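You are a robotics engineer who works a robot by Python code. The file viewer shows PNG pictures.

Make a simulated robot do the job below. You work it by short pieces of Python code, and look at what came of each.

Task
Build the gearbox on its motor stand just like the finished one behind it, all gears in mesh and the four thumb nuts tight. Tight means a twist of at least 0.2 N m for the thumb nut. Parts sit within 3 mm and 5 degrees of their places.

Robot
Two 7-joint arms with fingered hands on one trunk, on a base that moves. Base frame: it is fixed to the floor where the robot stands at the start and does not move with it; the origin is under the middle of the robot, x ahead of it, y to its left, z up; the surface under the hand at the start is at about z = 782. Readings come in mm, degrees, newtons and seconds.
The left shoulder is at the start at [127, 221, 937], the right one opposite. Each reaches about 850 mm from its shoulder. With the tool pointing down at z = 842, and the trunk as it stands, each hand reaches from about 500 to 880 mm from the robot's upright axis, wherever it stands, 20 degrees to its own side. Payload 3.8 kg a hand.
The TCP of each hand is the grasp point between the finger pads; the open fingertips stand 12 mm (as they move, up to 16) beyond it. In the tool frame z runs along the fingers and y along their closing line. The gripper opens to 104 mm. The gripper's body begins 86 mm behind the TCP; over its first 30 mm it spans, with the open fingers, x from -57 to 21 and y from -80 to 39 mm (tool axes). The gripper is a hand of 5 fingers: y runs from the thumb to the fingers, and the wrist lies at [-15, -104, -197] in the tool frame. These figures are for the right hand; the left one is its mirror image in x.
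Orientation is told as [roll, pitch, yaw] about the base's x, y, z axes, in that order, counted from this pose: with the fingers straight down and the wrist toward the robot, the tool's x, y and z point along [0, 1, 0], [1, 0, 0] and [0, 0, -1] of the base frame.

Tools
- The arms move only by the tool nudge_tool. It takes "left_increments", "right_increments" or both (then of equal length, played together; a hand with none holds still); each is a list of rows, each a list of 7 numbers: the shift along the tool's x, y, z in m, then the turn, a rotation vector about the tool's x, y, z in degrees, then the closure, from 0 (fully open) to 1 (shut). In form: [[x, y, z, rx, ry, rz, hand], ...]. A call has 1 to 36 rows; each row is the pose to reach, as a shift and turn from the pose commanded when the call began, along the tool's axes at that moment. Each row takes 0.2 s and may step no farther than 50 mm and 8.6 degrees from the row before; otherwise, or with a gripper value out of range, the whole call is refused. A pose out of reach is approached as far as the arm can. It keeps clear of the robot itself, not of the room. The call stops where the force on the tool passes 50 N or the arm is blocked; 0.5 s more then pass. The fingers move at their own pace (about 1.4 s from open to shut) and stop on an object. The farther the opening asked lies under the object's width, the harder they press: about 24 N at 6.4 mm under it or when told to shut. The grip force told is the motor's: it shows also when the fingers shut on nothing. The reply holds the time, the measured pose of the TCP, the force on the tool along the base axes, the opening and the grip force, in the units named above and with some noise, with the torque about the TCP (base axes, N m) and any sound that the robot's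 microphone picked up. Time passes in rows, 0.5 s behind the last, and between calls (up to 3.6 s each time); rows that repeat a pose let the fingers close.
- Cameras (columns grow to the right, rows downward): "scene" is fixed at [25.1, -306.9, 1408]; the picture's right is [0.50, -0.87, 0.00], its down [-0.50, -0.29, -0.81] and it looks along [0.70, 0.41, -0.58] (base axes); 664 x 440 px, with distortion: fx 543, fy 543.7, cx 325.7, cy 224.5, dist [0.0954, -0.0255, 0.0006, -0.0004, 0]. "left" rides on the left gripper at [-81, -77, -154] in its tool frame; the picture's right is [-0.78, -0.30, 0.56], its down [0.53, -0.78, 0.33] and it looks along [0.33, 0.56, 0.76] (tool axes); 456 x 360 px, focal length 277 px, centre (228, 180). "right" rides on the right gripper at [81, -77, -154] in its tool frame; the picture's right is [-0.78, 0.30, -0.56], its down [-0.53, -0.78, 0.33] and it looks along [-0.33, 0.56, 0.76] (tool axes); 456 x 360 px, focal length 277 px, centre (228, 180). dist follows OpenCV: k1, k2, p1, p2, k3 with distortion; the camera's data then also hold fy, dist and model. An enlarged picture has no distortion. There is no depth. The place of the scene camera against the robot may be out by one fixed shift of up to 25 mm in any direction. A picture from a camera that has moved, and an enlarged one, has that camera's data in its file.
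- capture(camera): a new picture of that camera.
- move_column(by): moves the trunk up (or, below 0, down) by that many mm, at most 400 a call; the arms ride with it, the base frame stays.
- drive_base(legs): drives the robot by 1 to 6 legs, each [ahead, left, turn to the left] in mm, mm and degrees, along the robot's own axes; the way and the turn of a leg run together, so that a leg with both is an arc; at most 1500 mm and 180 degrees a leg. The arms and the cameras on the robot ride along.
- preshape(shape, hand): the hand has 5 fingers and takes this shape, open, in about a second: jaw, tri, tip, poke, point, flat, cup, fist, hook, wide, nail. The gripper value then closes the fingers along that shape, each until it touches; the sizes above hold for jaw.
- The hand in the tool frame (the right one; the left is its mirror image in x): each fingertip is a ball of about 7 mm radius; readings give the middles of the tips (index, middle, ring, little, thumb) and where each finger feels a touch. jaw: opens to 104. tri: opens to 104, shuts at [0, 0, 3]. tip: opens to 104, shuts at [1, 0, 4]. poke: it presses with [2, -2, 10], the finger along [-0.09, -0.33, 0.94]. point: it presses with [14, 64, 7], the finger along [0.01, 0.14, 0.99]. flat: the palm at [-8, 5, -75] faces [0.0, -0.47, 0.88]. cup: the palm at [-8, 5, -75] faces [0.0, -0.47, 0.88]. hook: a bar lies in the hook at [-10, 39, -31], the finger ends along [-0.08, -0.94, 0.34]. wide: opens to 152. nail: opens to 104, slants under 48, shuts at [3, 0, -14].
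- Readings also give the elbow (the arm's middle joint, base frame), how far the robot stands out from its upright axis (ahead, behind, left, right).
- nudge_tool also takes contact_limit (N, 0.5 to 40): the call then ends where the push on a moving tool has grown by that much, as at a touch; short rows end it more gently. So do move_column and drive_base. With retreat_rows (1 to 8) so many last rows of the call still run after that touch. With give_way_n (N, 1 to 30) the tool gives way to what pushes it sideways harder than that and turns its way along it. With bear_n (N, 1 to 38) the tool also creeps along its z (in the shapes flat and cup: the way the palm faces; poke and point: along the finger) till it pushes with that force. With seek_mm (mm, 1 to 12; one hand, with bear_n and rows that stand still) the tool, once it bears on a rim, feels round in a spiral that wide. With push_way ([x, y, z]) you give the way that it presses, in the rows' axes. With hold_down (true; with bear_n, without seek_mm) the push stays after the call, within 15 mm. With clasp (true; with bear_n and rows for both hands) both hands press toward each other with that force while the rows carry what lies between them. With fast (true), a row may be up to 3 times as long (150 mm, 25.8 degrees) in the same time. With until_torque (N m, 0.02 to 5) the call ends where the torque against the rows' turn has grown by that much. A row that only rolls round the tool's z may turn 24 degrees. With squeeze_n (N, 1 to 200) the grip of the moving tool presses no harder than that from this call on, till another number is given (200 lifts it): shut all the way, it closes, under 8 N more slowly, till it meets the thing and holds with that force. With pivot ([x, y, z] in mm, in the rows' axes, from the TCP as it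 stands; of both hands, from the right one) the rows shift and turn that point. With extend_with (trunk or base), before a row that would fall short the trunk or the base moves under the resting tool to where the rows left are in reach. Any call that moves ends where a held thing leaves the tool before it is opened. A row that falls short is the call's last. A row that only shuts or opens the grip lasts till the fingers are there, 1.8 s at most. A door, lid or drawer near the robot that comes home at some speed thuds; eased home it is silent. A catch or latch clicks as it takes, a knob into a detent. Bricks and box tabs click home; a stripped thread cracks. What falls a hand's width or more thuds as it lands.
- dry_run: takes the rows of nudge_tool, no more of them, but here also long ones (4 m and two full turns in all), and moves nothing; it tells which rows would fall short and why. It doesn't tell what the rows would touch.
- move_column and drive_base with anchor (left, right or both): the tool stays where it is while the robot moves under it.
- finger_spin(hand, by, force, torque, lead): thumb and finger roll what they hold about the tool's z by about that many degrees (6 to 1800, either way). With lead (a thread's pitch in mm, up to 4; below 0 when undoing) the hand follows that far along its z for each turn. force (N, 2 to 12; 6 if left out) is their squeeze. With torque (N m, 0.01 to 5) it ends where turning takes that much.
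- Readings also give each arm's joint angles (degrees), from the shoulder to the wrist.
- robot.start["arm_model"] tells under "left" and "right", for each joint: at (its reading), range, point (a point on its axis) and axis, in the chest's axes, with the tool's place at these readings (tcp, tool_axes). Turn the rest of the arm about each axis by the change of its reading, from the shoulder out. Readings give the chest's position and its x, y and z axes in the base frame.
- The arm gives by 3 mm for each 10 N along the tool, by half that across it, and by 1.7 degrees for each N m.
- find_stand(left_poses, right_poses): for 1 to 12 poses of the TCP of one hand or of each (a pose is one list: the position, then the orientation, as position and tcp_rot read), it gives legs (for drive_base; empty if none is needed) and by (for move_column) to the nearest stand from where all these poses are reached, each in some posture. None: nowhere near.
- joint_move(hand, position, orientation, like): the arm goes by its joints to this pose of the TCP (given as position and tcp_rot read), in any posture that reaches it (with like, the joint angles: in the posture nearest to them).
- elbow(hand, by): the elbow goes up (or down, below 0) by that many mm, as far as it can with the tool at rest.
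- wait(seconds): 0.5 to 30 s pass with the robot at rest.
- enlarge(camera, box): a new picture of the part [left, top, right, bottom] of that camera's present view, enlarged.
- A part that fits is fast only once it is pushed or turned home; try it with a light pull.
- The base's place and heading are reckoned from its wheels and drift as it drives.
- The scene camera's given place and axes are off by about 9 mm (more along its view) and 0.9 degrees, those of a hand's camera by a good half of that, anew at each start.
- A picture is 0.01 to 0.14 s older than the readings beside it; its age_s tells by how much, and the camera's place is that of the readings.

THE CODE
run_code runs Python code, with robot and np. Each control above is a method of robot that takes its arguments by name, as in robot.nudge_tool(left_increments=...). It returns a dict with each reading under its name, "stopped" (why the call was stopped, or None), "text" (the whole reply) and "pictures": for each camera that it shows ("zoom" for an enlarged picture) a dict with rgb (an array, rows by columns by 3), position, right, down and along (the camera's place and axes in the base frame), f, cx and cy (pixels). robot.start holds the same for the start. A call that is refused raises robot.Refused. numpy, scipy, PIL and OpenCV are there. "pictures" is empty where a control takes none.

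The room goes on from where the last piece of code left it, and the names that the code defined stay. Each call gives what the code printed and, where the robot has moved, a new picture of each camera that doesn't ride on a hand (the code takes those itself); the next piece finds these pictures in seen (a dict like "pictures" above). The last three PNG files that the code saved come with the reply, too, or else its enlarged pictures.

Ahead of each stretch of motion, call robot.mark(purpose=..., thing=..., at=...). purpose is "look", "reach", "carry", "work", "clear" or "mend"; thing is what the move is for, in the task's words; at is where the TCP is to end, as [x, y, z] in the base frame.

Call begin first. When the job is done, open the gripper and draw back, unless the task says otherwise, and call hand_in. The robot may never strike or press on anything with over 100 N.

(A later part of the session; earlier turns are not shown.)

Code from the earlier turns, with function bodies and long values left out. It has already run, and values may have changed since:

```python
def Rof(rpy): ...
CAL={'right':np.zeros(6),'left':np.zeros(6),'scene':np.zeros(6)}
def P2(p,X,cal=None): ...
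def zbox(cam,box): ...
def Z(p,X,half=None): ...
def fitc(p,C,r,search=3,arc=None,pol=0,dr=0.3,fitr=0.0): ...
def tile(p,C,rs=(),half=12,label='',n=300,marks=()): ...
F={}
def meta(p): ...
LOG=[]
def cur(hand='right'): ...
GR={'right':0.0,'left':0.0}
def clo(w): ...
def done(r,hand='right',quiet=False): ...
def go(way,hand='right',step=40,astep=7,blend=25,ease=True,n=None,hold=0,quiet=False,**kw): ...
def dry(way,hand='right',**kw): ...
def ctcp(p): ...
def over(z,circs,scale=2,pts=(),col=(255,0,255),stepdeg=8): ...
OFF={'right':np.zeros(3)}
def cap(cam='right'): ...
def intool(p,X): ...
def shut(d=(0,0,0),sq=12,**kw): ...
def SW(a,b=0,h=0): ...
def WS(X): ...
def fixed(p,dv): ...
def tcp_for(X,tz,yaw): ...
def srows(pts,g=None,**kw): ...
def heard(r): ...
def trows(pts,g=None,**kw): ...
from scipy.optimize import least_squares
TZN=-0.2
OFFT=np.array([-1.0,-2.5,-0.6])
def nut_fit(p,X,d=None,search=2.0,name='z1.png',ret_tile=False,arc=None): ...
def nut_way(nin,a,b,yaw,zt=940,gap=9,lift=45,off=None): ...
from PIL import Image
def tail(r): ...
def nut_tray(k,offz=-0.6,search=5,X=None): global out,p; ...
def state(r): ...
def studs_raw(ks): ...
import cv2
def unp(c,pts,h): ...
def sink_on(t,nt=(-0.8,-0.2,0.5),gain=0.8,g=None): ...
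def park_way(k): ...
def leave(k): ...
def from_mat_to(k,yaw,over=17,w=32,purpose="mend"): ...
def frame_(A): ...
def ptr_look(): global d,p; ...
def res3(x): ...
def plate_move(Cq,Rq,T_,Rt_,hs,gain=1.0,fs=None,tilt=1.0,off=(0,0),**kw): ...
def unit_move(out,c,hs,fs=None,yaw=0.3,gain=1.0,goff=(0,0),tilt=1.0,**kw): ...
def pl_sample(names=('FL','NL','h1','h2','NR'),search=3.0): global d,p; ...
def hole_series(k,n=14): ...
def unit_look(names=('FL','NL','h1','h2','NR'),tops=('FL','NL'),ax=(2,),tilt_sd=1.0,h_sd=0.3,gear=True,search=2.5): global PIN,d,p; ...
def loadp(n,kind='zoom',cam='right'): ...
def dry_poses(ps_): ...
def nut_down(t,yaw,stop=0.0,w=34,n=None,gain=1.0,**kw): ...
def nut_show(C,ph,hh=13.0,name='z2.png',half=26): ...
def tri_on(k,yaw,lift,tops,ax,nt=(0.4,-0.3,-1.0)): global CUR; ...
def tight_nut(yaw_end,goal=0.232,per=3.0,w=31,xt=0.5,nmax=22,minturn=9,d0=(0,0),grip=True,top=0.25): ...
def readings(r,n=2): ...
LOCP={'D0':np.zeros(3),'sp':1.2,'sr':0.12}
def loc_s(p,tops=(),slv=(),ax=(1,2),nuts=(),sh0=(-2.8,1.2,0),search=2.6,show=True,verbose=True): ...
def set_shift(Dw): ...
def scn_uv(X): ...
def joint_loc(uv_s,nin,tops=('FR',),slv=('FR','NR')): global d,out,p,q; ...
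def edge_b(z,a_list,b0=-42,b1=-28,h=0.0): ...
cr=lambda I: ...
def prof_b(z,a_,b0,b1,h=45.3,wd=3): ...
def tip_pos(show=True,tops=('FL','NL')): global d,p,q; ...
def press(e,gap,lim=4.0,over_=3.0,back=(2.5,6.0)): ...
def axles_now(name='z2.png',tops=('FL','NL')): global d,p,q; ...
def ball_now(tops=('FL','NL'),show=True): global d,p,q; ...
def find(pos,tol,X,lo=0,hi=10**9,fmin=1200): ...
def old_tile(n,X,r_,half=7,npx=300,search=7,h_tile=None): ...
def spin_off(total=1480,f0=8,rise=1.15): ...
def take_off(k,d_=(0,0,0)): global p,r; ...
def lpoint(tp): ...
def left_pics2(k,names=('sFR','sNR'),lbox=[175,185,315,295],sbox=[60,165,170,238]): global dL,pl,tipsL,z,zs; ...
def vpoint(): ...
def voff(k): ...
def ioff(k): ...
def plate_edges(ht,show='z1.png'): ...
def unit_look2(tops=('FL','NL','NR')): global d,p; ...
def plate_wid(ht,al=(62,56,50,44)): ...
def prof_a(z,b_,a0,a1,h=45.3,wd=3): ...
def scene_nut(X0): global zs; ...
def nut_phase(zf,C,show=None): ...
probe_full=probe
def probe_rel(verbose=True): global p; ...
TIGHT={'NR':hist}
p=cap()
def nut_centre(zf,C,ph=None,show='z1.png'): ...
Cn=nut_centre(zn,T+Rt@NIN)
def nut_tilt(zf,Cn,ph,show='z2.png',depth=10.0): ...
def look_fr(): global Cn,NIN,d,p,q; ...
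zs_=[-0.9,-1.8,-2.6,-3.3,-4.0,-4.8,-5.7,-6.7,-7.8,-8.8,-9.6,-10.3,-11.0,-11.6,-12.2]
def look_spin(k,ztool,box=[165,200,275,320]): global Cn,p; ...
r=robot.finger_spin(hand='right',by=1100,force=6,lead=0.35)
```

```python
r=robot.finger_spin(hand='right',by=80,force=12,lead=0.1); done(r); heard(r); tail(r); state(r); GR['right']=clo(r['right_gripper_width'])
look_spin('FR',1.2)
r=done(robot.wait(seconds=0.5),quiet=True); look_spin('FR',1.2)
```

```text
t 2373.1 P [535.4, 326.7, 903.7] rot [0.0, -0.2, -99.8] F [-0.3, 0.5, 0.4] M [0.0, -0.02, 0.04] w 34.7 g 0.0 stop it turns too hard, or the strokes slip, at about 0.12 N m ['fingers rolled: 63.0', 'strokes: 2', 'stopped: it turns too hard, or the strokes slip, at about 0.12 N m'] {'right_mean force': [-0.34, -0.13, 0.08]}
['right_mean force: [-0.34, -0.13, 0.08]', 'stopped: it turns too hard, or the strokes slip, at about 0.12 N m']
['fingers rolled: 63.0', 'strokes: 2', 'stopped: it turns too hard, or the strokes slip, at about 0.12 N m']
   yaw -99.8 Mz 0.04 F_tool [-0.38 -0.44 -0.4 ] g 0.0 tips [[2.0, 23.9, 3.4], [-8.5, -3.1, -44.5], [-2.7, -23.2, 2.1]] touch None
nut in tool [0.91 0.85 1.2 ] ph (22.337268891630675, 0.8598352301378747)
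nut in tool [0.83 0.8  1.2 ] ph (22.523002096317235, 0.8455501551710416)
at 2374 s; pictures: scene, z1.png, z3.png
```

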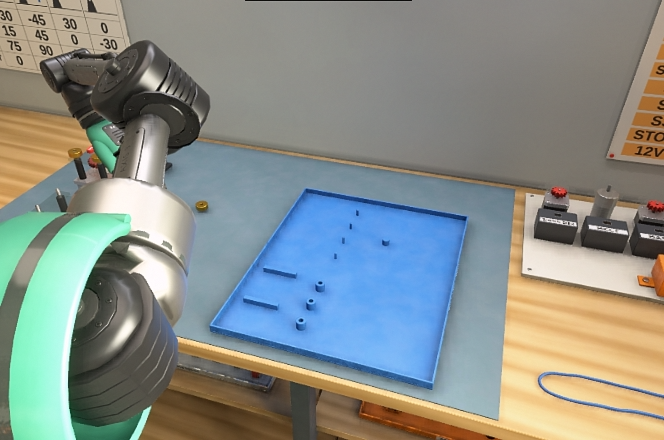

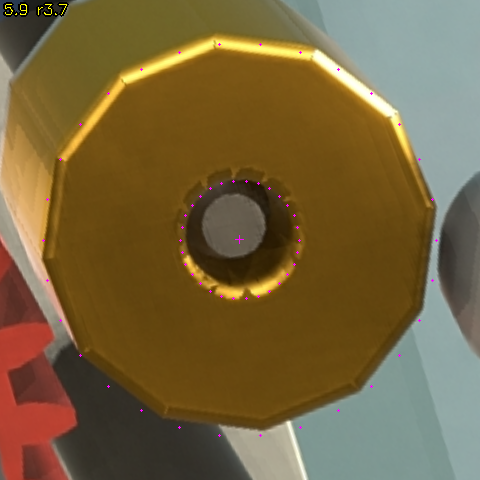

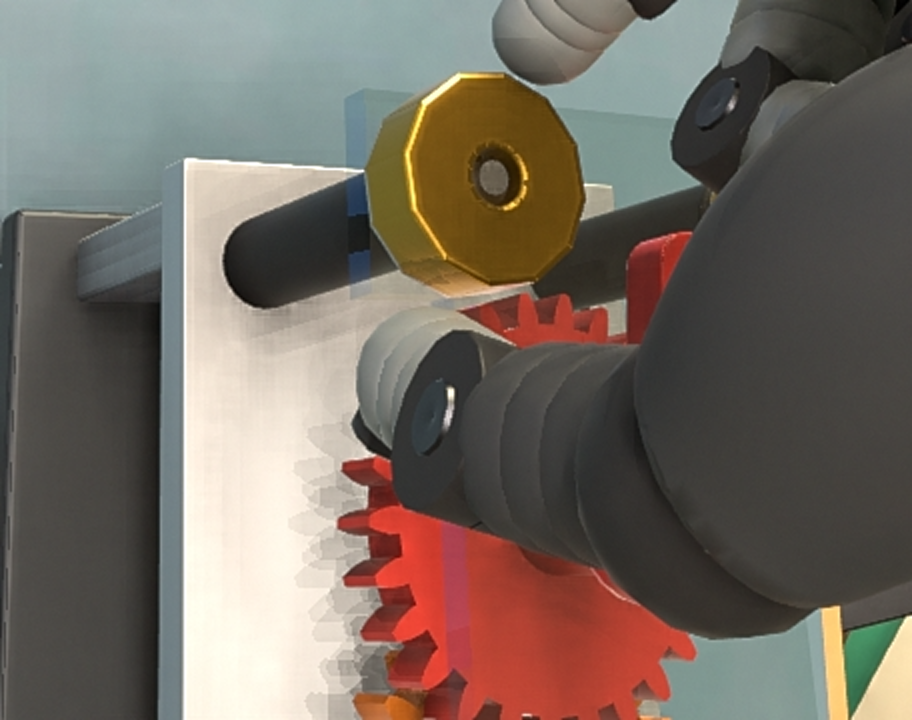

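```python
yaw=-60.0; P0=cur()[0]; T,Rt=ctcp(p); sh=(Cn-T); sh[2]=0
Pn=P0+sh-Rof([0,0,yaw])@np.array([0.4,-0.3,0])
robot.mark(purpose="reach",thing="thumb nut",at=(Pn+[0,0,-0.5]).tolist())
r=go([(P0+[0,0,13],-98,clo(32)),(Pn+[0,0,20],yaw,clo(32))],n=8,blend=4); heard(r)
r=robot.preshape(shape='tri',hand='right'); done(r); GR['right']=0.0
r=trows([(0,0,0.5,clo(32))]); heard(r)
p=cap(); set_shift((1.2,2.8,1.6)); studs_raw(('FR','NR','FL'))
Image.fromarray(cv2.resize(p['rgb'],None,fx=2,fy=2,interpolation=cv2.INTER_CUBIC)).save('z3.png')
```

```text
t 2375.5 P [533.9, 325.2, 924.8] rot [-0.2, -0.2, -60.2] F [0.6, -0.8, 0.0] M [0.01, 0.0, 0.02] w 28.4 g 0.0 stop None ["right joints allow a turn about the tool's z of: [50.0, -290.0]"] {"right joints allow a turn about the tool's z of": [50.0, -290.0]}
[]
t 2376.4 P [534.1, 325.3, 924.9] rot [-0.2, -0.1, -60.3] F [0.5, 0.7, 0.8] M [-0.02, -0.03, 0.01] w 95.5 g 0.1 stop None [] {}
t 2378.4 P [535.5, 324.2, 923.9] rot [-0.2, -0.1, -60.3] F [0.0, 0.0, -0.6] M [-0.01, -0.03, -0.03] w 33.3 g 0.1 stop None ["right joints allow a turn about the tool's z of: [50.0, -290.0]"] {"right joints allow a turn about the tool's z of": [50.0, -290.0]}
[]
FR [-2.01  0.86  0.  ] 23.580208
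NR [-1.15  2.99  0.  ] 3.6268785
Traceback (most recent call last):
  File "code633", line 7, in <module>
    p=cap(); set_shift((1.2,2.8,1.6)); studs_raw(('FR','NR','FL'))
                                       ~~~~~~~~~^^^^^^^^^^^^^^^^^^
  File "code360", line 8, in studs_raw
    X=SW(*STUD[k],57.35); z=Z(p,X); C,rr,s_=fitc(z,X,2.0,search=5,pol=-1); print(k,WS(C)-[*STUD[k],57.35],s_); A[k]=C
                                            ~~~~^^^^^^^^^^^^^^^^^^^^^^^^^
  File "code19", line 41, in fitc
    C=np.array(C,float); o=pose(p)[1]; a0=np.arctan2(o[1]-C[1],o[0]-C[0])
                           ~~~~^^^
  File "code19", line 5, in pose
    cal=CAL[p['cam']] if cal is None else cal
            ~^^^^^^^
TypeError: 'NoneType' object is not subscriptable
at 2378 s; pictures: scene, 5559_zoom.png, 5560_zoom.png
```

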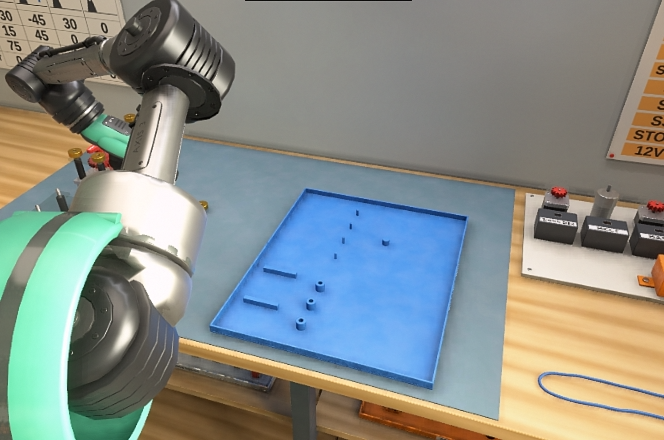

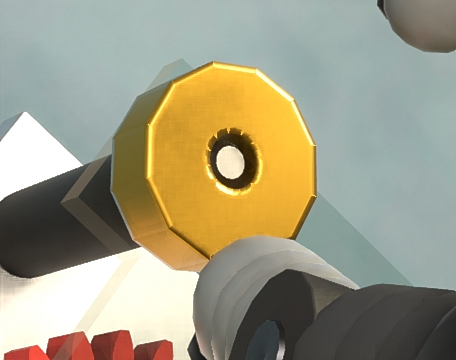

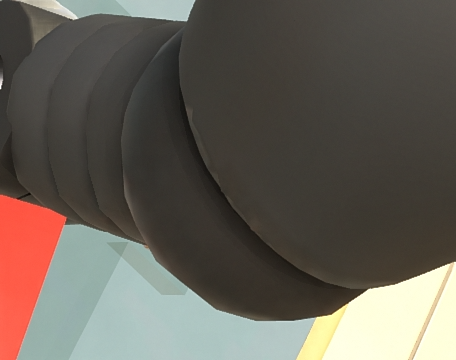

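```python
LOCP['sp']=1.2
p=cap(); d=loc_s(p,tops=('FR',),slv=(),ax=(2,),sh0=(0,0,0),search=4); q=fixed(p,d); T,Rt=ctcp(q); print('TCP',WS(T),OFF['right'],'stud in tool',intool(q,SW(-85,26,57.35)))
zz=fixed(zbox('right',[130,200,290,360]),d)
im=over(zz,[(SW(-85,26,57.35),2.0),(SW(-85,26,-2),6.55),(SW(-85,26,58.3),12.3)],stepdeg=10)
for A_,B_ in (((-100,37.75,-2),(-20,37.75,-2)),((-100,37.75,-2),(-100,0,-2)),((-76,1.4,61.4),(-62,0.9,61.4)),((-76,5.6,61.4),(-45,9.8,61.4))):
    for f in np.linspace(0,1,30): uv=P2(zz,SW(*(np.array(A_)*(1-f)+np.array(B_)*f)))*2; cv2.circle(im,(int(uv[0]),int(uv[1])),1,(0,0,255),-1)
Image.fromarray(im).save('z3.png')
```

```text
locate [-0.05  0.04 -0.01 -0.36  1.19 -3.26] {'topFR': 0.01}
TCP [-85.08  26.15  80.85] [-1.75 -4.56 -2.59] stud in tool [-0.09 -0.08 23.5 ]
at 2378 s; pictures: loc.png, z3.png
```

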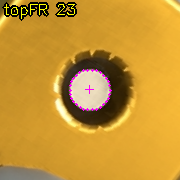

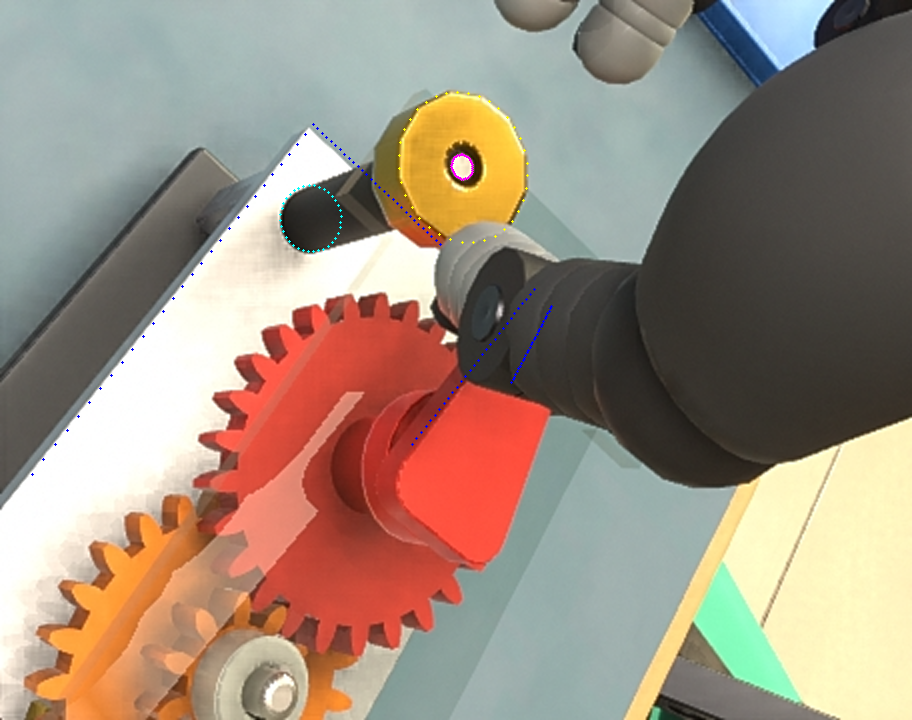

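```python
za=zbox('right',[172,330,212,360]); X2=SW(-13.12,0,45.4); zf=fixed(za,d); C2,rr,s_=fitc(zf,X2,1.85,search=3,pol=-1); print(WS(C2),s_)
Image.fromarray(tile(zf,C2,[rr,3.0],half=6,n=300)).save('z1.png')
z0=Z(p,SW(-85,26,57.35)); zf0=fixed(z0,d); C0,rr,s_=fitc(zf0,SW(-85,26,57.35),2.0,search=2,pol=-1)
obs=[(SW(-85,26,57.35),meta(z0),P2(zf0,C0)),(X2,meta(za),P2(zf,C2))]
def res_(dv):
    e=[]
    for X,m,uv in obs: e+=list((P2(m,X,CAL['right']+dv)-uv)/m['f']*np.linalg.norm(X-m['position'])/0.12)
    return np.r_[e,dv[:3]/0.12,(dv[3:]-LOCP['Dc'])/3]
f=least_squares(res_,d); d=f.x; q=fixed(p,d); T,Rt=ctcp(q); t=intool(q,SW(-85,26,57.35)); print(f.fun[:4],'TCP',WS(T),cur()[0]-T,'stud in tool',t)
```

```text
[-12.69  -0.07  45.4 ] 9.878442
[-0.05  0.04  0.06 -0.01] TCP [-85.61  25.77  79.83] [-1.54 -3.94 -1.57] stud in tool [ 0.39 -0.51 22.48]
at 2378 s; pictures: z1.png
```

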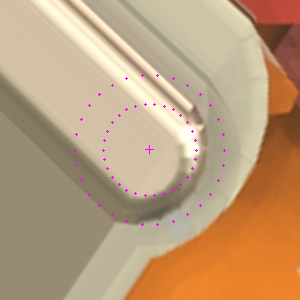

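```python
t=np.array([0.2,-0.35,22.5])
r=sink_on(t,nt=(0.4,-0.3,1.9),gain=0.7); heard(r); state(r)
CUR={'k':'FR','tops':('FR',),'ax':(),'t':np.array([0.4,-0.3,1.5])}; probe=probe_rel; t,ph=probe()
zz=zbox('right',[130,190,300,360]); Image.fromarray(cv2.resize(zz['rgb'],None,fx=2,fy=2,interpolation=cv2.INTER_CUBIC)).save('z3.png')
```

```text
t 2379.9 P [535.6, 324.4, 903.2] rot [-0.1, -0.2, -60.3] F [-0.9, 0.0, 0.1] M [0.0, 0.02, 0.01] w 33.2 g 0.1 stop None ["right joints allow a turn about the tool's z of: [40.0, -290.0]"] {"right joints allow a turn about the tool's z of": [40.0, -290.0]}
[]
   yaw -60.3 Mz 0.01 F_tool [-0.78 -0.45 -0.1 ] g 0.1 tips [[9.2, 22.9, 4.5], [-9.1, 23.3, 4.9], [0.1, -23.3, 2.8]] touch None
   stud in tool [ 0.75 -1.    1.5 ] s 25 ph 22.06 (0.85)
at 2380 s; pictures: scene, z1.png, z3.png
```

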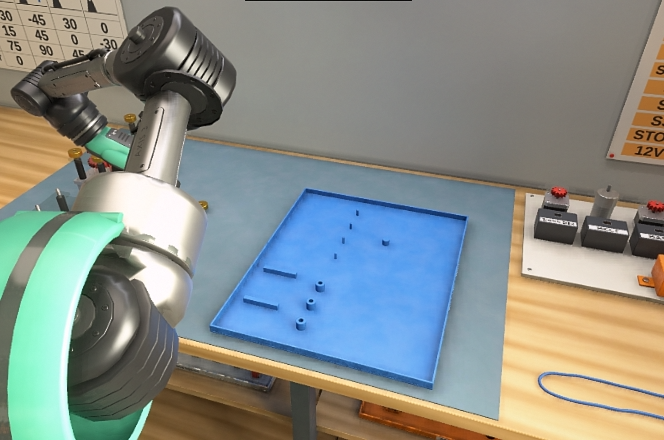

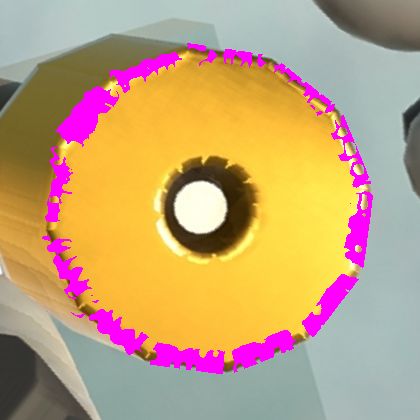

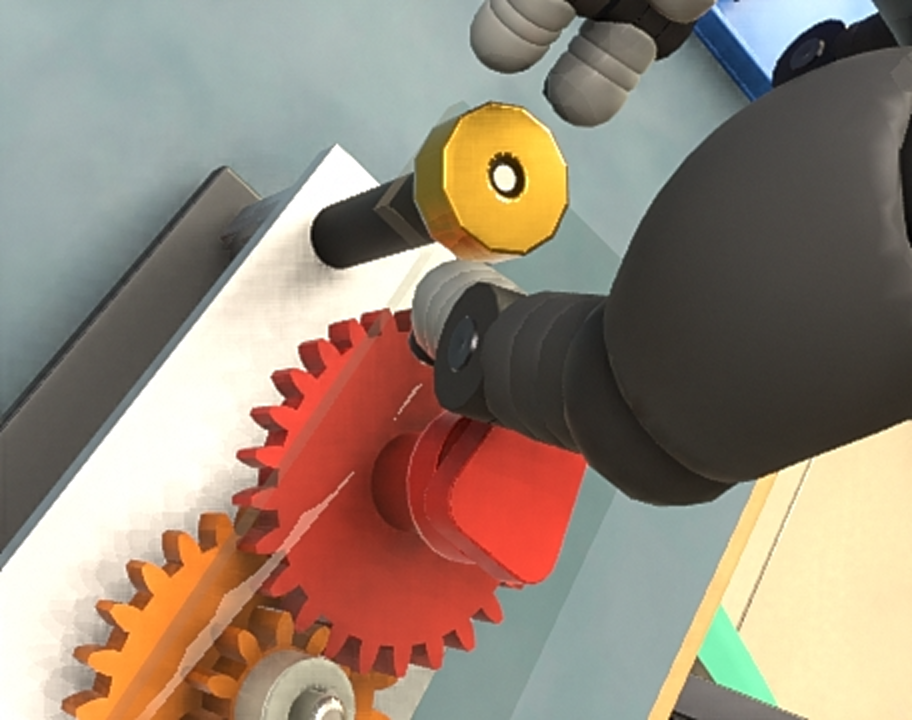

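```python
robot.mark(purpose='work',thing='thumb nut',at=cur()[0].tolist())
n0=len(LOG)
hist=tight_nut(-101,goal=0.25,minturn=12,top=0.29,d0=(0.1,-0.6))
print([x for l in LOG[n0:] for x in l['text'].split('\n') if 'heard' in x])
zz=zbox('right',[130,190,300,360]); Image.fromarray(cv2.resize(zz['rgb'],None,fx=2,fy=2,interpolation=cv2.INTER_CUBIC)).save('z3.png')
```

```text
yaw -60.3 Mz 0.00 F_tool [ 0.43  0.25 -0.1 ] g 17.0 tips [[9.1, 11.9, 4.6], [-10.2, 12.6, 4.4], [1.4, -17.4, 3.0]] touch [[5.8, 9.2, 3.4], [-7.4, 8.7, 3.1], None, None, [-0.7, -13.4, 3.3]]
   stud in tool [ 0.29 -0.81  1.5 ] s 22 ph 21.93 (0.82)
   yaw -65.0 Mz -0.06 F_tool [-1.    1.19 -1.3 ] g 24.3 tips [[9.1, 11.9, 4.6], [-10.9, 12.2, 3.9], [-0.5, -17.1, 2.2]] touch [[7.1, 10.4, 4.3], [-6.2, 9.7, 4.2], None, None, [-0.4, -12.0, 2.3]]
   stud in tool [ 0.59 -0.    1.5 ] s 15 ph 22.08 (0.83)
   Mz [-0.06] -> (-0.059, -0.2, -1.0)
   yaw -69.5 Mz -0.01 F_tool [ 0.64 -0.29  1.7 ] g 24.1 tips [[9.7, 12.2, 2.3], [-9.8, 12.1, 4.3], [-1.1, -16.9, 2.4]] touch [[8.0, 9.0, 2.6], [-6.5, 8.7, 3.9], None, None, [-0.7, -11.9, 2.2]]
   stud in tool [ 0.83 -0.17  1.5 ] s 13 ph 22.55 (0.84)
   Mz [-0.01] -> (-0.01, -0.6, 0.6)
   yaw -74.1 Mz 0.07 F_tool [ 2.48 -0.34  1.4 ] g 24.4 tips [[10.9, 11.7, 2.6], [-9.8, 12.1, 4.3], [-1.1, -16.9, 2.4]] touch [[7.8, 9.0, 3.1], [-6.1, 8.8, 4.2], None, None, [-1.7, -11.5, 2.1]]
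   stud in tool [ 0.64 -0.04  1.5 ] s 12 ph 22.07 (0.80)
   Mz [0.07] -> (0.07, -0.1, 2.5)
   yaw -78.3 Mz 0.16 F_tool [3.41 0.8  2.1 ] g 23.9 tips [[10.4, 13.1, 4.0], [-9.8, 12.1, 4.3], [-1.9, -16.3, 2.3]] touch [[7.5, 10.6, 4.5], [-5.9, 9.1, 4.0], None, None, [-2.3, -12.2, 2.4]]
   stud in tool [ 0.24 -0.24  1.5 ] s 14 ph 21.10 (0.81)
   Mz [0.16] -> (0.161, 0.8, 3.4)
   yaw -81.6 Mz 0.20 F_tool [5.4  0.39 0.91] g 24.4 tips [[9.8, 11.8, 4.3], [-9.8, 12.1, 4.3], [-1.9, -16.3, 2.3]] touch [[6.9, 9.8, 5.0], [-6.2, 9.5, 4.2], None, None, [-1.3, -12.0, 2.1]]
   stud in tool [ 0.22 -0.39  1.5 ] s 14 ph 16.30 (0.81)
   Mz [0.2  0.21 0.24] -> (0.218, 5.6, 4.6)
   yaw -84.3 Mz 0.23 F_tool [2.6  0.06 1.11] g 23.6 tips [[8.7, 12.5, 4.1], [-9.7, 11.7, 2.2], [0.3, -17.5, 1.5]] touch [[7.7, 10.4, 4.0], [-7.9, 7.9, 4.1], None, None, [-0.3, -11.9, 2.7]]
   stud in tool [-0.01 -0.36  1.5 ] s 12 ph 14.38 (0.82)
   Mz [0.23 0.23 0.24] -> (0.234, 7.5, 3.3)
   yaw -87.2 Mz 0.23 F_tool [ 4.33 -0.39 -0.47] g 24.2 tips [[8.7, 12.5, 4.1], [-9.7, 11.7, 2.2], [0.3, -17.5, 1.5]] touch [[6.6, 10.7, 4.0], [-6.8, 8.5, 3.6], None, None, [-0.8, -12.3, 2.6]]
   stud in tool [-0.01 -0.39  1.5 ] s 13 ph 11.68 (0.80)
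   Mz [0.23 0.24 0.21] -> (0.229, 10.2, 4.8)
   yaw -90.1 Mz 0.28 F_tool [ 3.28 -2.3   2.12] g 24.0 tips [[8.7, 12.5, 4.1], [-9.7, 11.7, 2.2], [-1.2, -16.6, 1.5]] touch [[6.2, 8.8, 3.7], [-8.7, 8.7, 2.8], None, None, [0.5, -12.0, 2.1]]
   stud in tool [-0.27 -0.67  1.5 ] s 13 ph 10.77 (0.80)
   Mz [0.28 0.26 0.25] -> (0.267, 11.2, 4.1)
   yaw -92.9 Mz 0.24 F_tool [ 2.88 -2.15  2.22] g 23.7 tips [[8.6, 11.6, 2.7], [-10.2, 11.4, 3.1], [-1.2, -16.6, 1.5]] touch [[5.9, 8.8, 3.2], [-7.5, 8.3, 4.0], None, None, [-0.9, -12.1, 2.4]]
   stud in tool [-0.57 -0.65  1.5 ] s 13 ph 9.56 (0.82)
   Mz [0.24 0.24 0.24] -> (0.243, 12.4, 2.8)
   yaw -96.1 Mz 0.25 F_tool [ 4.39 -2.18  0.02] g 24.1 tips [[8.6, 11.6, 2.7], [-9.7, 11.3, 2.3], [-2.0, -17.2, 1.6]] touch [[6.1, 9.2, 2.8], [-7.9, 8.0, 3.7], None, None, [-1.3, -12.1, 2.7]]
   stud in tool [-0.67 -0.67  1.5 ] s 13 ph 7.50 (0.82)
   Mz [0.25 0.29 0.26] -> (0.271, 14.4, 4.7)
END 0.271 done 
t 2398.0 P [535.5, 324.3, 903.1] rot [0.3, -0.1, -95.8] F [0.6, -1.1, -1.2] M [0.01, 0.0, 0.03] w 32.7 g 0.0 stop None ["right joints allow a turn about the tool's z of: [10.0, -330.0]"] {'right_mean force': [0.79, 0.23, -0.37], "right joints allow a turn about the tool's z of": [10.0, -330.0]}
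['right_mean force: [0.79, 0.23, -0.37]']
   stud in tool [-0.5  -0.92  1.5 ] s 13 ph 8.24 (0.80)
after opening turned 13.690621347110145
[(-0.059, -0.2, -1.0), (-0.01, -0.6, 0.6), (0.07, -0.1, 2.5), (0.161, 0.8, 3.4), (0.218, 5.6, 4.6), (0.234, 7.5, 3.3), (0.229, 10.2, 4.8), (0.267, 11.2, 4.1), (0.243, 12.4, 2.8), (0.271, 14.4, 4.7)] final ph 8.235737092407529
[]
at 2398 s; pictures: scene, z1.png, z3.png
```

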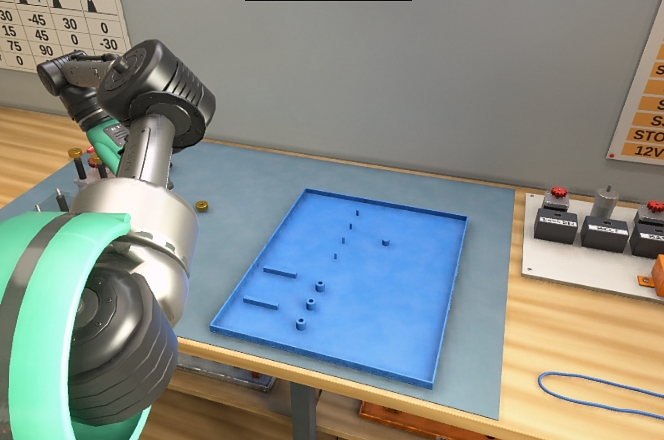

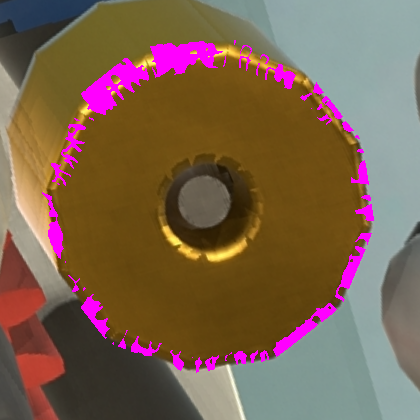

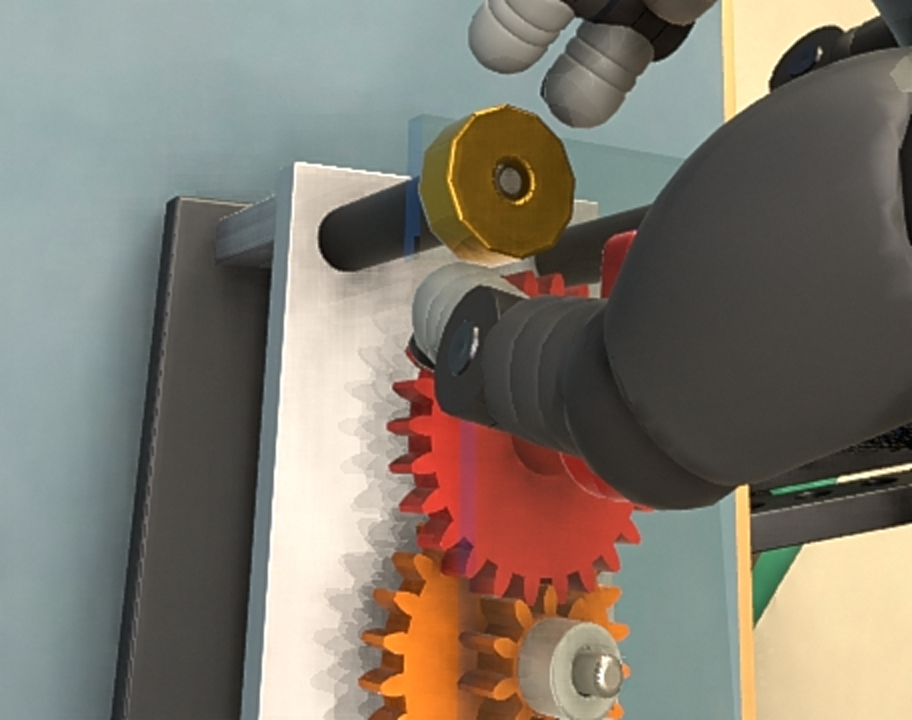

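```python
TIGHT['FR']=hist; probe=probe_full; set_shift((0,0,0))
yaw=11.0; Tn=tcp_for(F['mNL'],TZN,yaw)+OFFT; P0=cur()[0]
way=[(P0+[0,0,32],None,clo(33)),(P0+(Tn-P0)*[0.35,0.35,0]+[0,0,40],-55,clo(50)),([Tn[0]-12,Tn[1]-3,900],-5,clo(80)),(Tn+[0,0,32],yaw,clo(92))]
dry(way,blend=15,astep=8)
robot.mark(purpose='reach',thing='thumb nut',at=Tn.tolist())
r=go(way,blend=15,astep=8); heard(r); print('off aim',cur()[0]-Tn-[0,0,32])
r=robot.preshape(shape='tip',hand='right'); done(r); GR['right']=0.0
t=nut_tray('mNL')
zs=zbox('scene',[85,175,195,248]); Image.fromarray(cv2.resize(zs['rgb'],None,fx=2,fy=2,interpolation=cv2.INTER_CUBIC)).save('z2.png')
```

```text
every row is in reach
right fingertips at the last pose, as now bent (base frame): [[712.0, 375.0, 824.0], [714.0, 357.0, 824.0], [689.0, 336.0, 886.0], [689.0, 325.0, 890.0], [667.0, 357.0, 825.0]]
t 2401.7 P [691.0, 361.8, 828.3] rot [0.0, 0.2, 10.0] F [0.3, -0.5, 0.0] M [-0.03, -0.02, -0.01] w 91.0 g 0.0 stop None ["right joints allow a turn about the tool's z of: [50.0, -90.0]"] {"right joints allow a turn about the tool's z of": [50.0, -90.0]}
[]
off aim [-0.87 -1.44  0.3 ]
t 2402.6 P [691.0, 362.2, 828.0] rot [0.0, 0.2, 9.9] F [-0.3, -0.1, 0.0] M [-0.02, 0.03, -0.01] w 96.0 g 0.0 stop None [] {}
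raw OFF [-0.47 -3.35  0.86] nut [691.46 367.   795.34] ph 12.5 s 8.2 ap 12.04 in tool [ 1.51  0.47 31.79]
at 2403 s; pictures: scene, z1.png, z2.png
```

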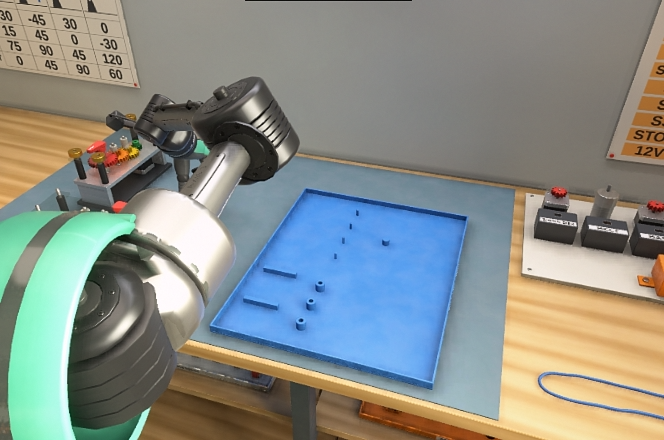

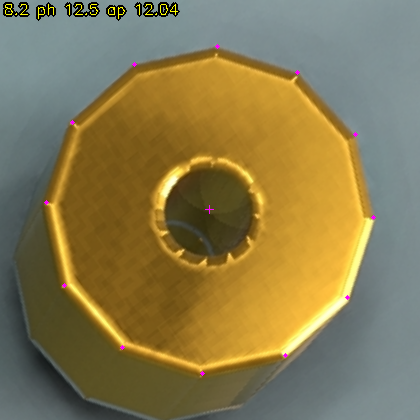

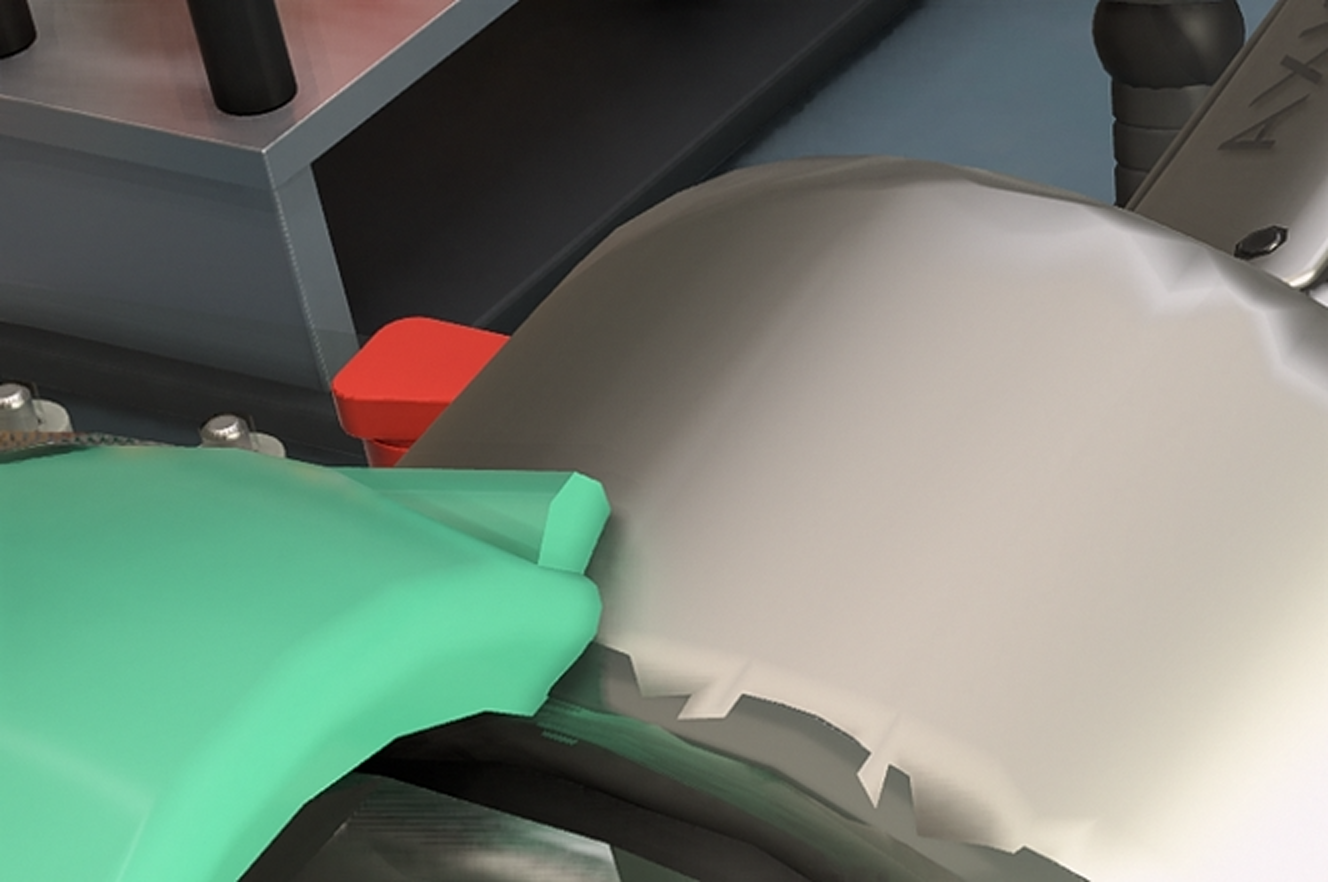

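```python
yaw=12.0
r=nut_down(t,yaw,stop=14,n=7); heard(r); t=nut_tray('mNL')
if np.linalg.norm(t[:2])<2.5 and 11<t[2]<17:
    e=t-np.array([0.2,0,-0.2])
    r=trows([(e[0]*0.7,e[1]*0.7,e[2]*f) for f in (0.25,0.6,0.87,1.0)],contact_limit=3); heard(r)
    if not r['stopped']:
        r=shut(sq=5); state(r)
    p=cap(); T,Rt=ctcp(p); out=nut_fit(p,T+Rt@np.array([0.2,0,-0.6])); NIN=intool(p,out[0]); print('in tool',NIN,out[1:4])
```

```text
t 2404.6 P [691.2, 363.0, 810.3] rot [0.0, -0.1, 12.1] F [0.3, -0.3, 0.4] M [0.01, 0.0, 0.03] w 30.0 g 0.1 stop None ["right joints allow a turn about the tool's z of: [50.0, -80.0]"] {"right joints allow a turn about the tool's z of": [50.0, -80.0]}
[]
raw OFF [-1.82 -1.72  0.89] nut [692.69 365.55 795.31] ph 12.0 s 7.1 ap 11.96 in tool [ 0.92 -0.1  14.1 ]
t 2405.8 P [692.2, 363.4, 794.2] rot [0.0, -0.1, 12.1] F [-0.5, 0.6, 0.2] M [0.01, -0.03, 0.02] w 34.4 g 0.1 stop None ["right joints allow a turn about the tool's z of: [50.0, -80.0]"] {"right joints allow a turn about the tool's z of": [50.0, -80.0]}
[]
t 2406.9 P [692.4, 363.4, 794.6] rot [0.0, -0.1, 12.1] F [-0.7, -0.5, 0.0] M [-0.02, -0.01, 0.01] w 21.4 g 4.7 stop None ["right joints allow a turn about the tool's z of: [50.0, -80.0]"] {'right_mean force': [-0.06, -0.12, 0.13], 'right_touch': [[1.9, 12.3, 4.2], None, None, None, [0.8, -12.8, 2.5]], "right joints allow a turn about the tool's z of": [50.0, -80.0]}
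   yaw 12.1 Mz 0.01 F_tool [-0.34 -0.79 -0.  ] g 4.7 tips [[-0.5, 17.0, 3.6], [-9.1, -4.3, -49.7], [-0.4, -19.0, 3.9]] touch [[1.9, 12.3, 4.2], None, None, None, [0.8, -12.8, 2.5]]
in tool [ 1.   -0.56 -0.6 ] (np.float64(13.5), np.float32(6.755817), 11.96)
at 2407 s; pictures: scene, z1.png
```

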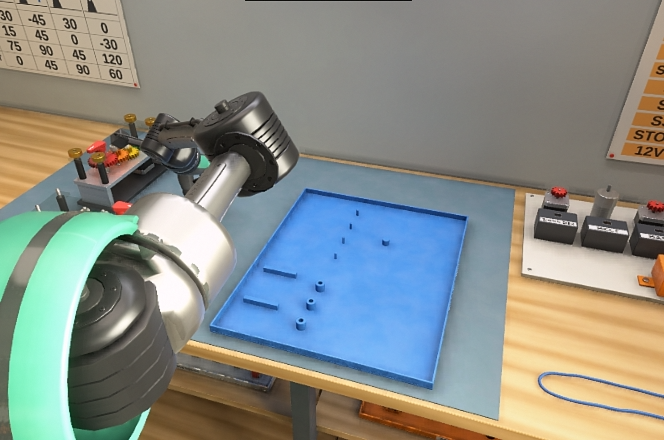

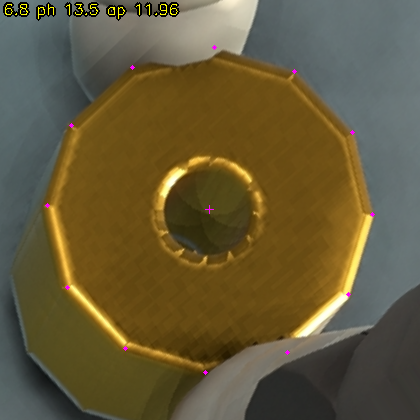

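```python
NIN=np.array([1.1,-0.5,-0.8]); yaw=20.0
Tn,way=nut_way(NIN,85,-26,yaw,zt=944,gap=15,lift=60); dry(way)
robot.mark(purpose='carry',thing='thumb nut',at=(Tn-[0,0,24]).tolist())
r=go(way,blend=20); heard(r); state(r); print('off aim',cur()[0]-Tn)
p=cap(); Image.fromarray(cv2.resize(p['rgb'],None,fx=2,fy=2,interpolation=cv2.INTER_CUBIC)).save('z3.png')
zs=zbox('scene',[10,170,120,243]); Image.fromarray(cv2.resize(zs['rgb'],None,fx=2,fy=2,interpolation=cv2.INTER_CUBIC)).save('z2.png')
```

```text
every row is in reach
right fingertips at the last pose, as now bent (base frame): [[453.0, 479.0, 927.0], [437.0, 463.0, 981.0], [440.0, 447.0, 989.0], [442.0, 437.0, 995.0], [420.0, 467.0, 928.0]]
t 2409.8 P [437.5, 472.6, 930.6] rot [0.0, 0.2, 20.2] F [0.6, 0.7, -0.2] M [-0.03, -0.01, 0.02] w 21.3 g 2.6 stop None ["right joints allow a turn about the tool's z of: [70.0, -150.0]"] {'right_touch': [[2.4, 11.2, 3.0], None, None, None, [2.3, -13.4, 3.1]], "right joints allow a turn about the tool's z of": [70.0, -150.0]}
[]
   yaw 20.2 Mz 0.02 F_tool [0.45 0.81 0.2 ] g 2.6 tips [[1.0, 16.8, 4.1], [-8.8, -3.4, -54.5], [-0.4, -19.0, 3.9]] touch [[2.4, 11.2, 3.0], None, None, None, [2.3, -13.4, 3.1]]
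off aim [-1.87 -1.77  1.11]
at 2410 s; pictures: scene, z3.png, z2.png
```

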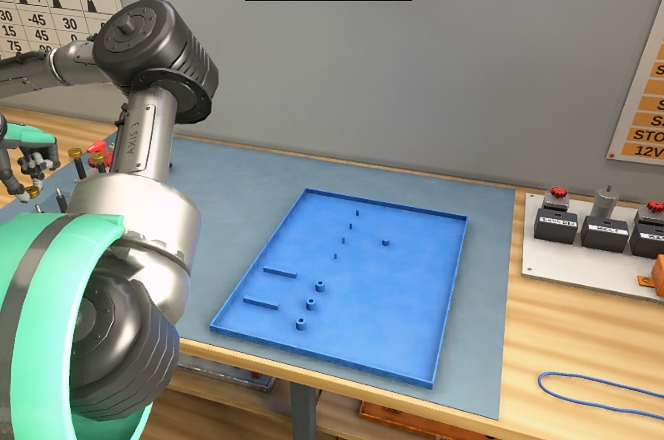

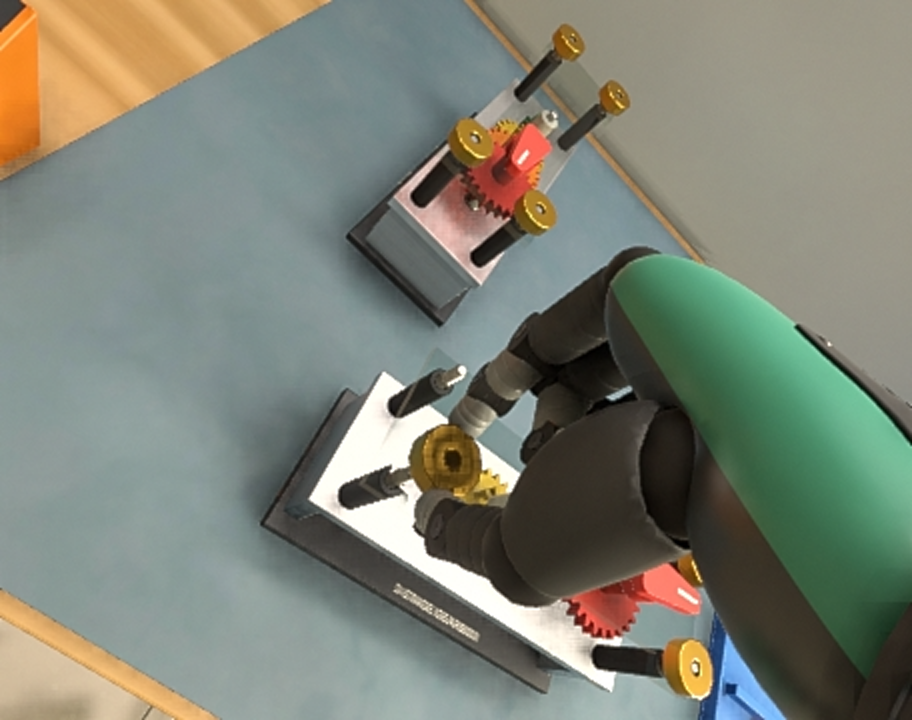

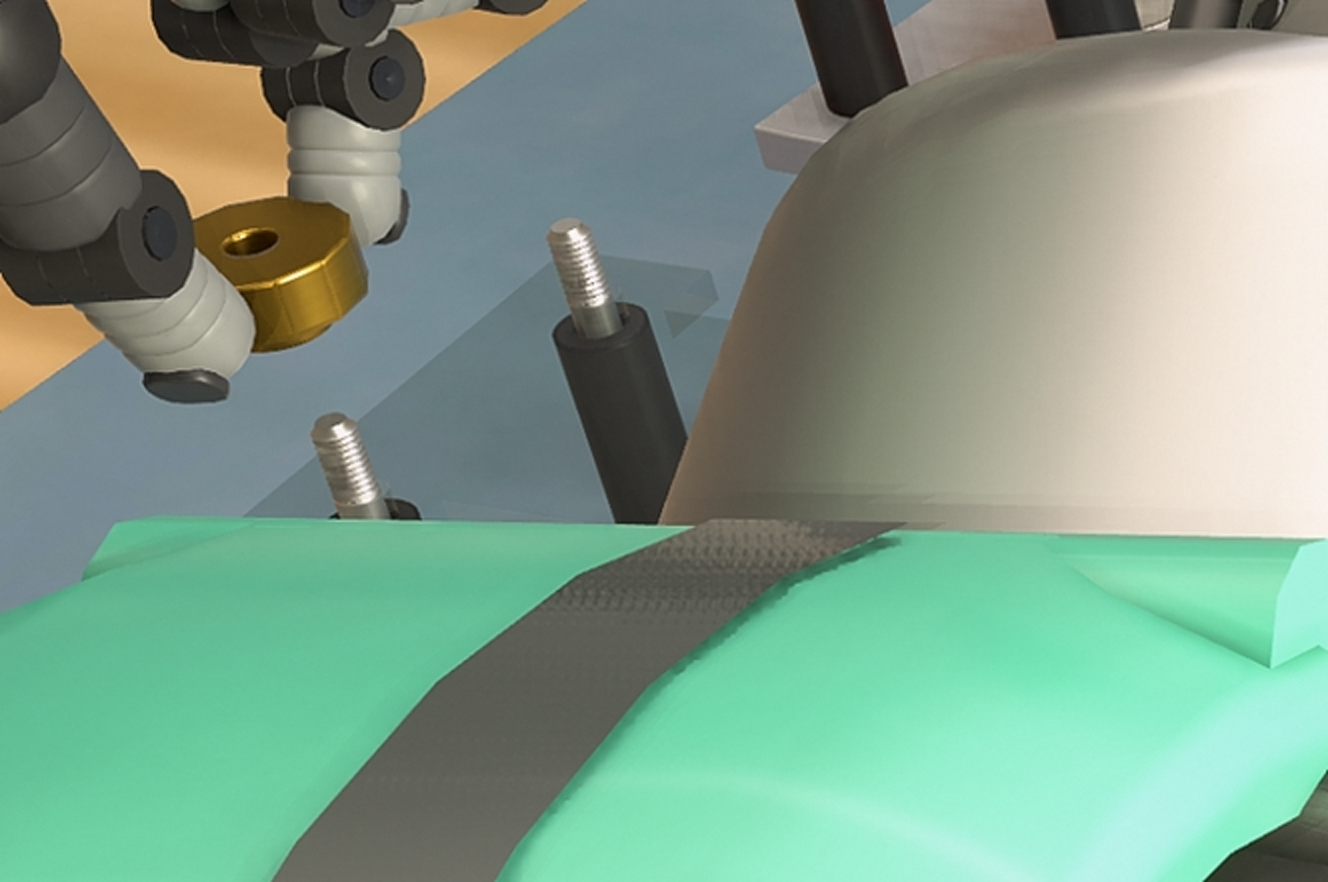

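```python
d=loc_s(p,tops=('FL','NR'),slv=('NL',),ax=(),sh0=(0,0,0),search=4); q=fixed(p,d); T,Rt=ctcp(q)
out=nut_fit(p,T+Rt@NIN,d=d); print(intool(q,out[0]),out[1:4])
zn=fixed(Z(p,out[0]),d); Cn=nut_centre(zn,out[0]); print('nut',WS(Cn),intool(q,Cn),'TCP',WS(T),OFF['right'])
zn=fixed(Z(p,Cn-[0,0,5],half=32),d); ph,_=nut_phase(zn,Cn); nut_tilt(zn,Cn,ph,depth=8.8); print(ph)
```

```text
locate [ 0.03  0.03  0.08  0.71 -1.08  1.23] {'topFL': 0.01, 'topNR': 0.01, 'slvNL': 0.36}
[ 1.95 -0.35 -0.8 ] (np.float64(22.0), np.float32(6.364726), 11.88)
nut [ 86.17 -27.48  86.64] [ 2.51 -0.65 -0.8 ] TCP [ 83.71 -26.64  85.84] [-1.97 -3.52 -0.88]
21.9919858578758
at 2410 s; pictures: loc.png, z1.png, z2.png
```

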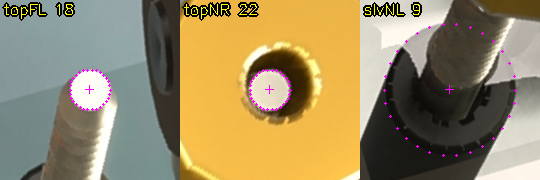

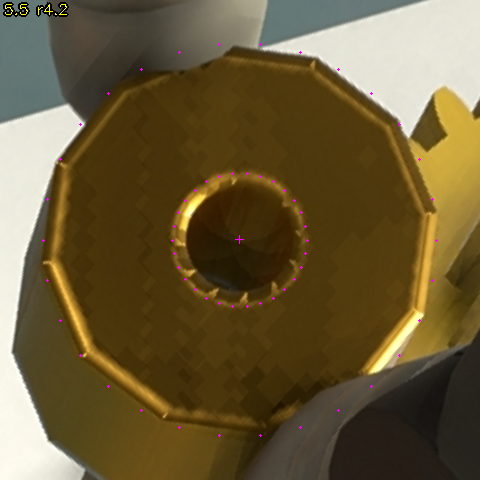

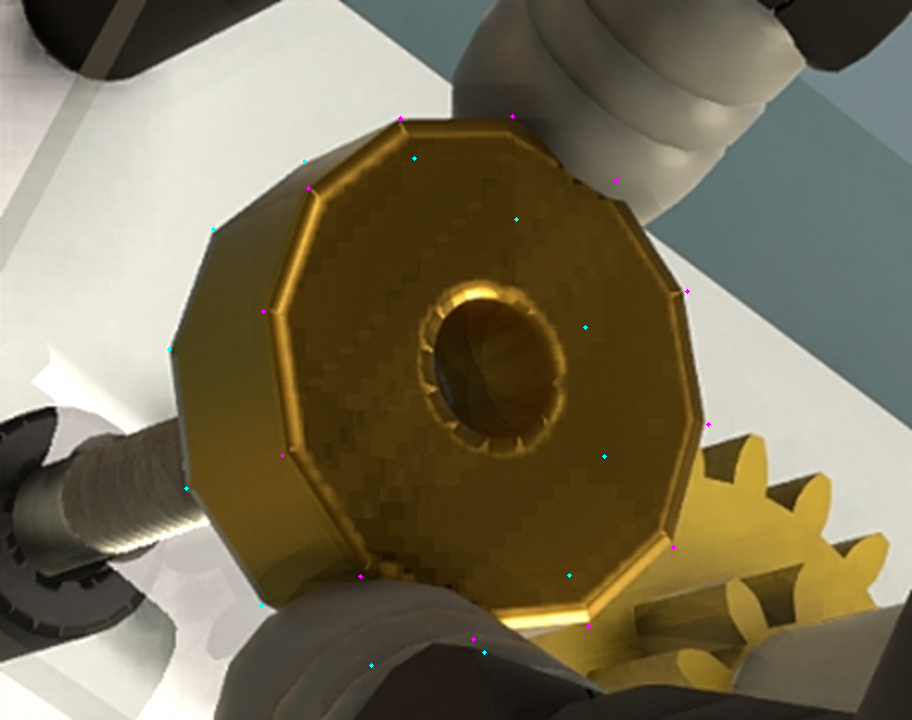

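```python
NIN=intool(q,Cn); B=WS(Cn); e=np.array([85-B[0],-26-B[1],73.7-B[2]])
r=srows([(e[0]*0.85*f,e[1]*0.85*f,e[2]*g_) for f,g_ in ((0.4,0.2),(0.8,0.5),(1,0.8),(1,1))],contact_limit=2); heard(r); state(r)
def look_left(tops,slv=(),ax=()):
    global p,d,q,Cn,NIN
    p=cap(); d=loc_s(p,tops=tops,slv=slv,ax=ax,sh0=(0,0,0),search=4); q=fixed(p,d); T,Rt=ctcp(q)
    zn=fixed(Z(p,T+Rt@NIN),d); Cn=nut_centre(zn,T+Rt@NIN); NIN=intool(q,Cn); print('TCP',WS(T),'nut',WS(Cn),'in tool',NIN,'OFF',OFF['right'])
    zs=zbox('scene',[10,170,120,243]); Image.fromarray(cv2.resize(zs['rgb'],None,fx=2,fy=2,interpolation=cv2.INTER_CUBIC)).save('z2.png'); return zs
zs=look_left(('FL','NR'))
print('scene: nut',P2(zs,Cn)*2,'studs',P2(zs,SW(85,-26,57.35))*2,P2(zs,SW(85,26,57.35))*2,[(P2(zs,Cn+SW(*s)-SW(0,0,0))-P2(zs,Cn))*2 for s in np.eye(3)])
```

```text
t 2411.1 P [438.9, 474.0, 918.9] rot [-0.1, 0.1, 20.4] F [0.7, 0.0, 0.0] M [0.0, -0.01, 0.02] w 21.7 g 2.9 stop None ["right joints allow a turn about the tool's z of: [70.0, -150.0]"] {'right_touch': [[2.7, 11.6, 3.3], None, None, None, [2.4, -13.7, 3.2]], "right joints allow a turn about the tool's z of": [70.0, -150.0]}
[]
   yaw 20.4 Mz 0.02 F_tool [-0.24  0.66 -0.  ] g 2.9 tips [[1.0, 16.8, 4.1], [-8.2, -3.3, -53.2], [0.9, -18.2, 3.4]] touch [[2.7, 11.6, 3.3], None, None, None, [2.4, -13.7, 3.2]]
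locate [-0.01  0.03  0.03  0.6  -0.21 -0.61] {'topFL': 0.01, 'topNR': 0.0}
TCP [ 83.74 -25.43  73.5 ] nut [ 86.48 -26.38  74.3 ] in tool [ 2.8  -0.73 -0.8 ] OFF [-1.72 -2.48 -0.24]
scene: nut [265.41 361.41] studs [315.05 465.91] [552.9 267.7] [array([-6.45, -0.97]), array([ 4.87, -3.93]), array([-2.29, -6.24])]
at 2411 s; pictures: scene, loc.png, z1.png, z2.png
```

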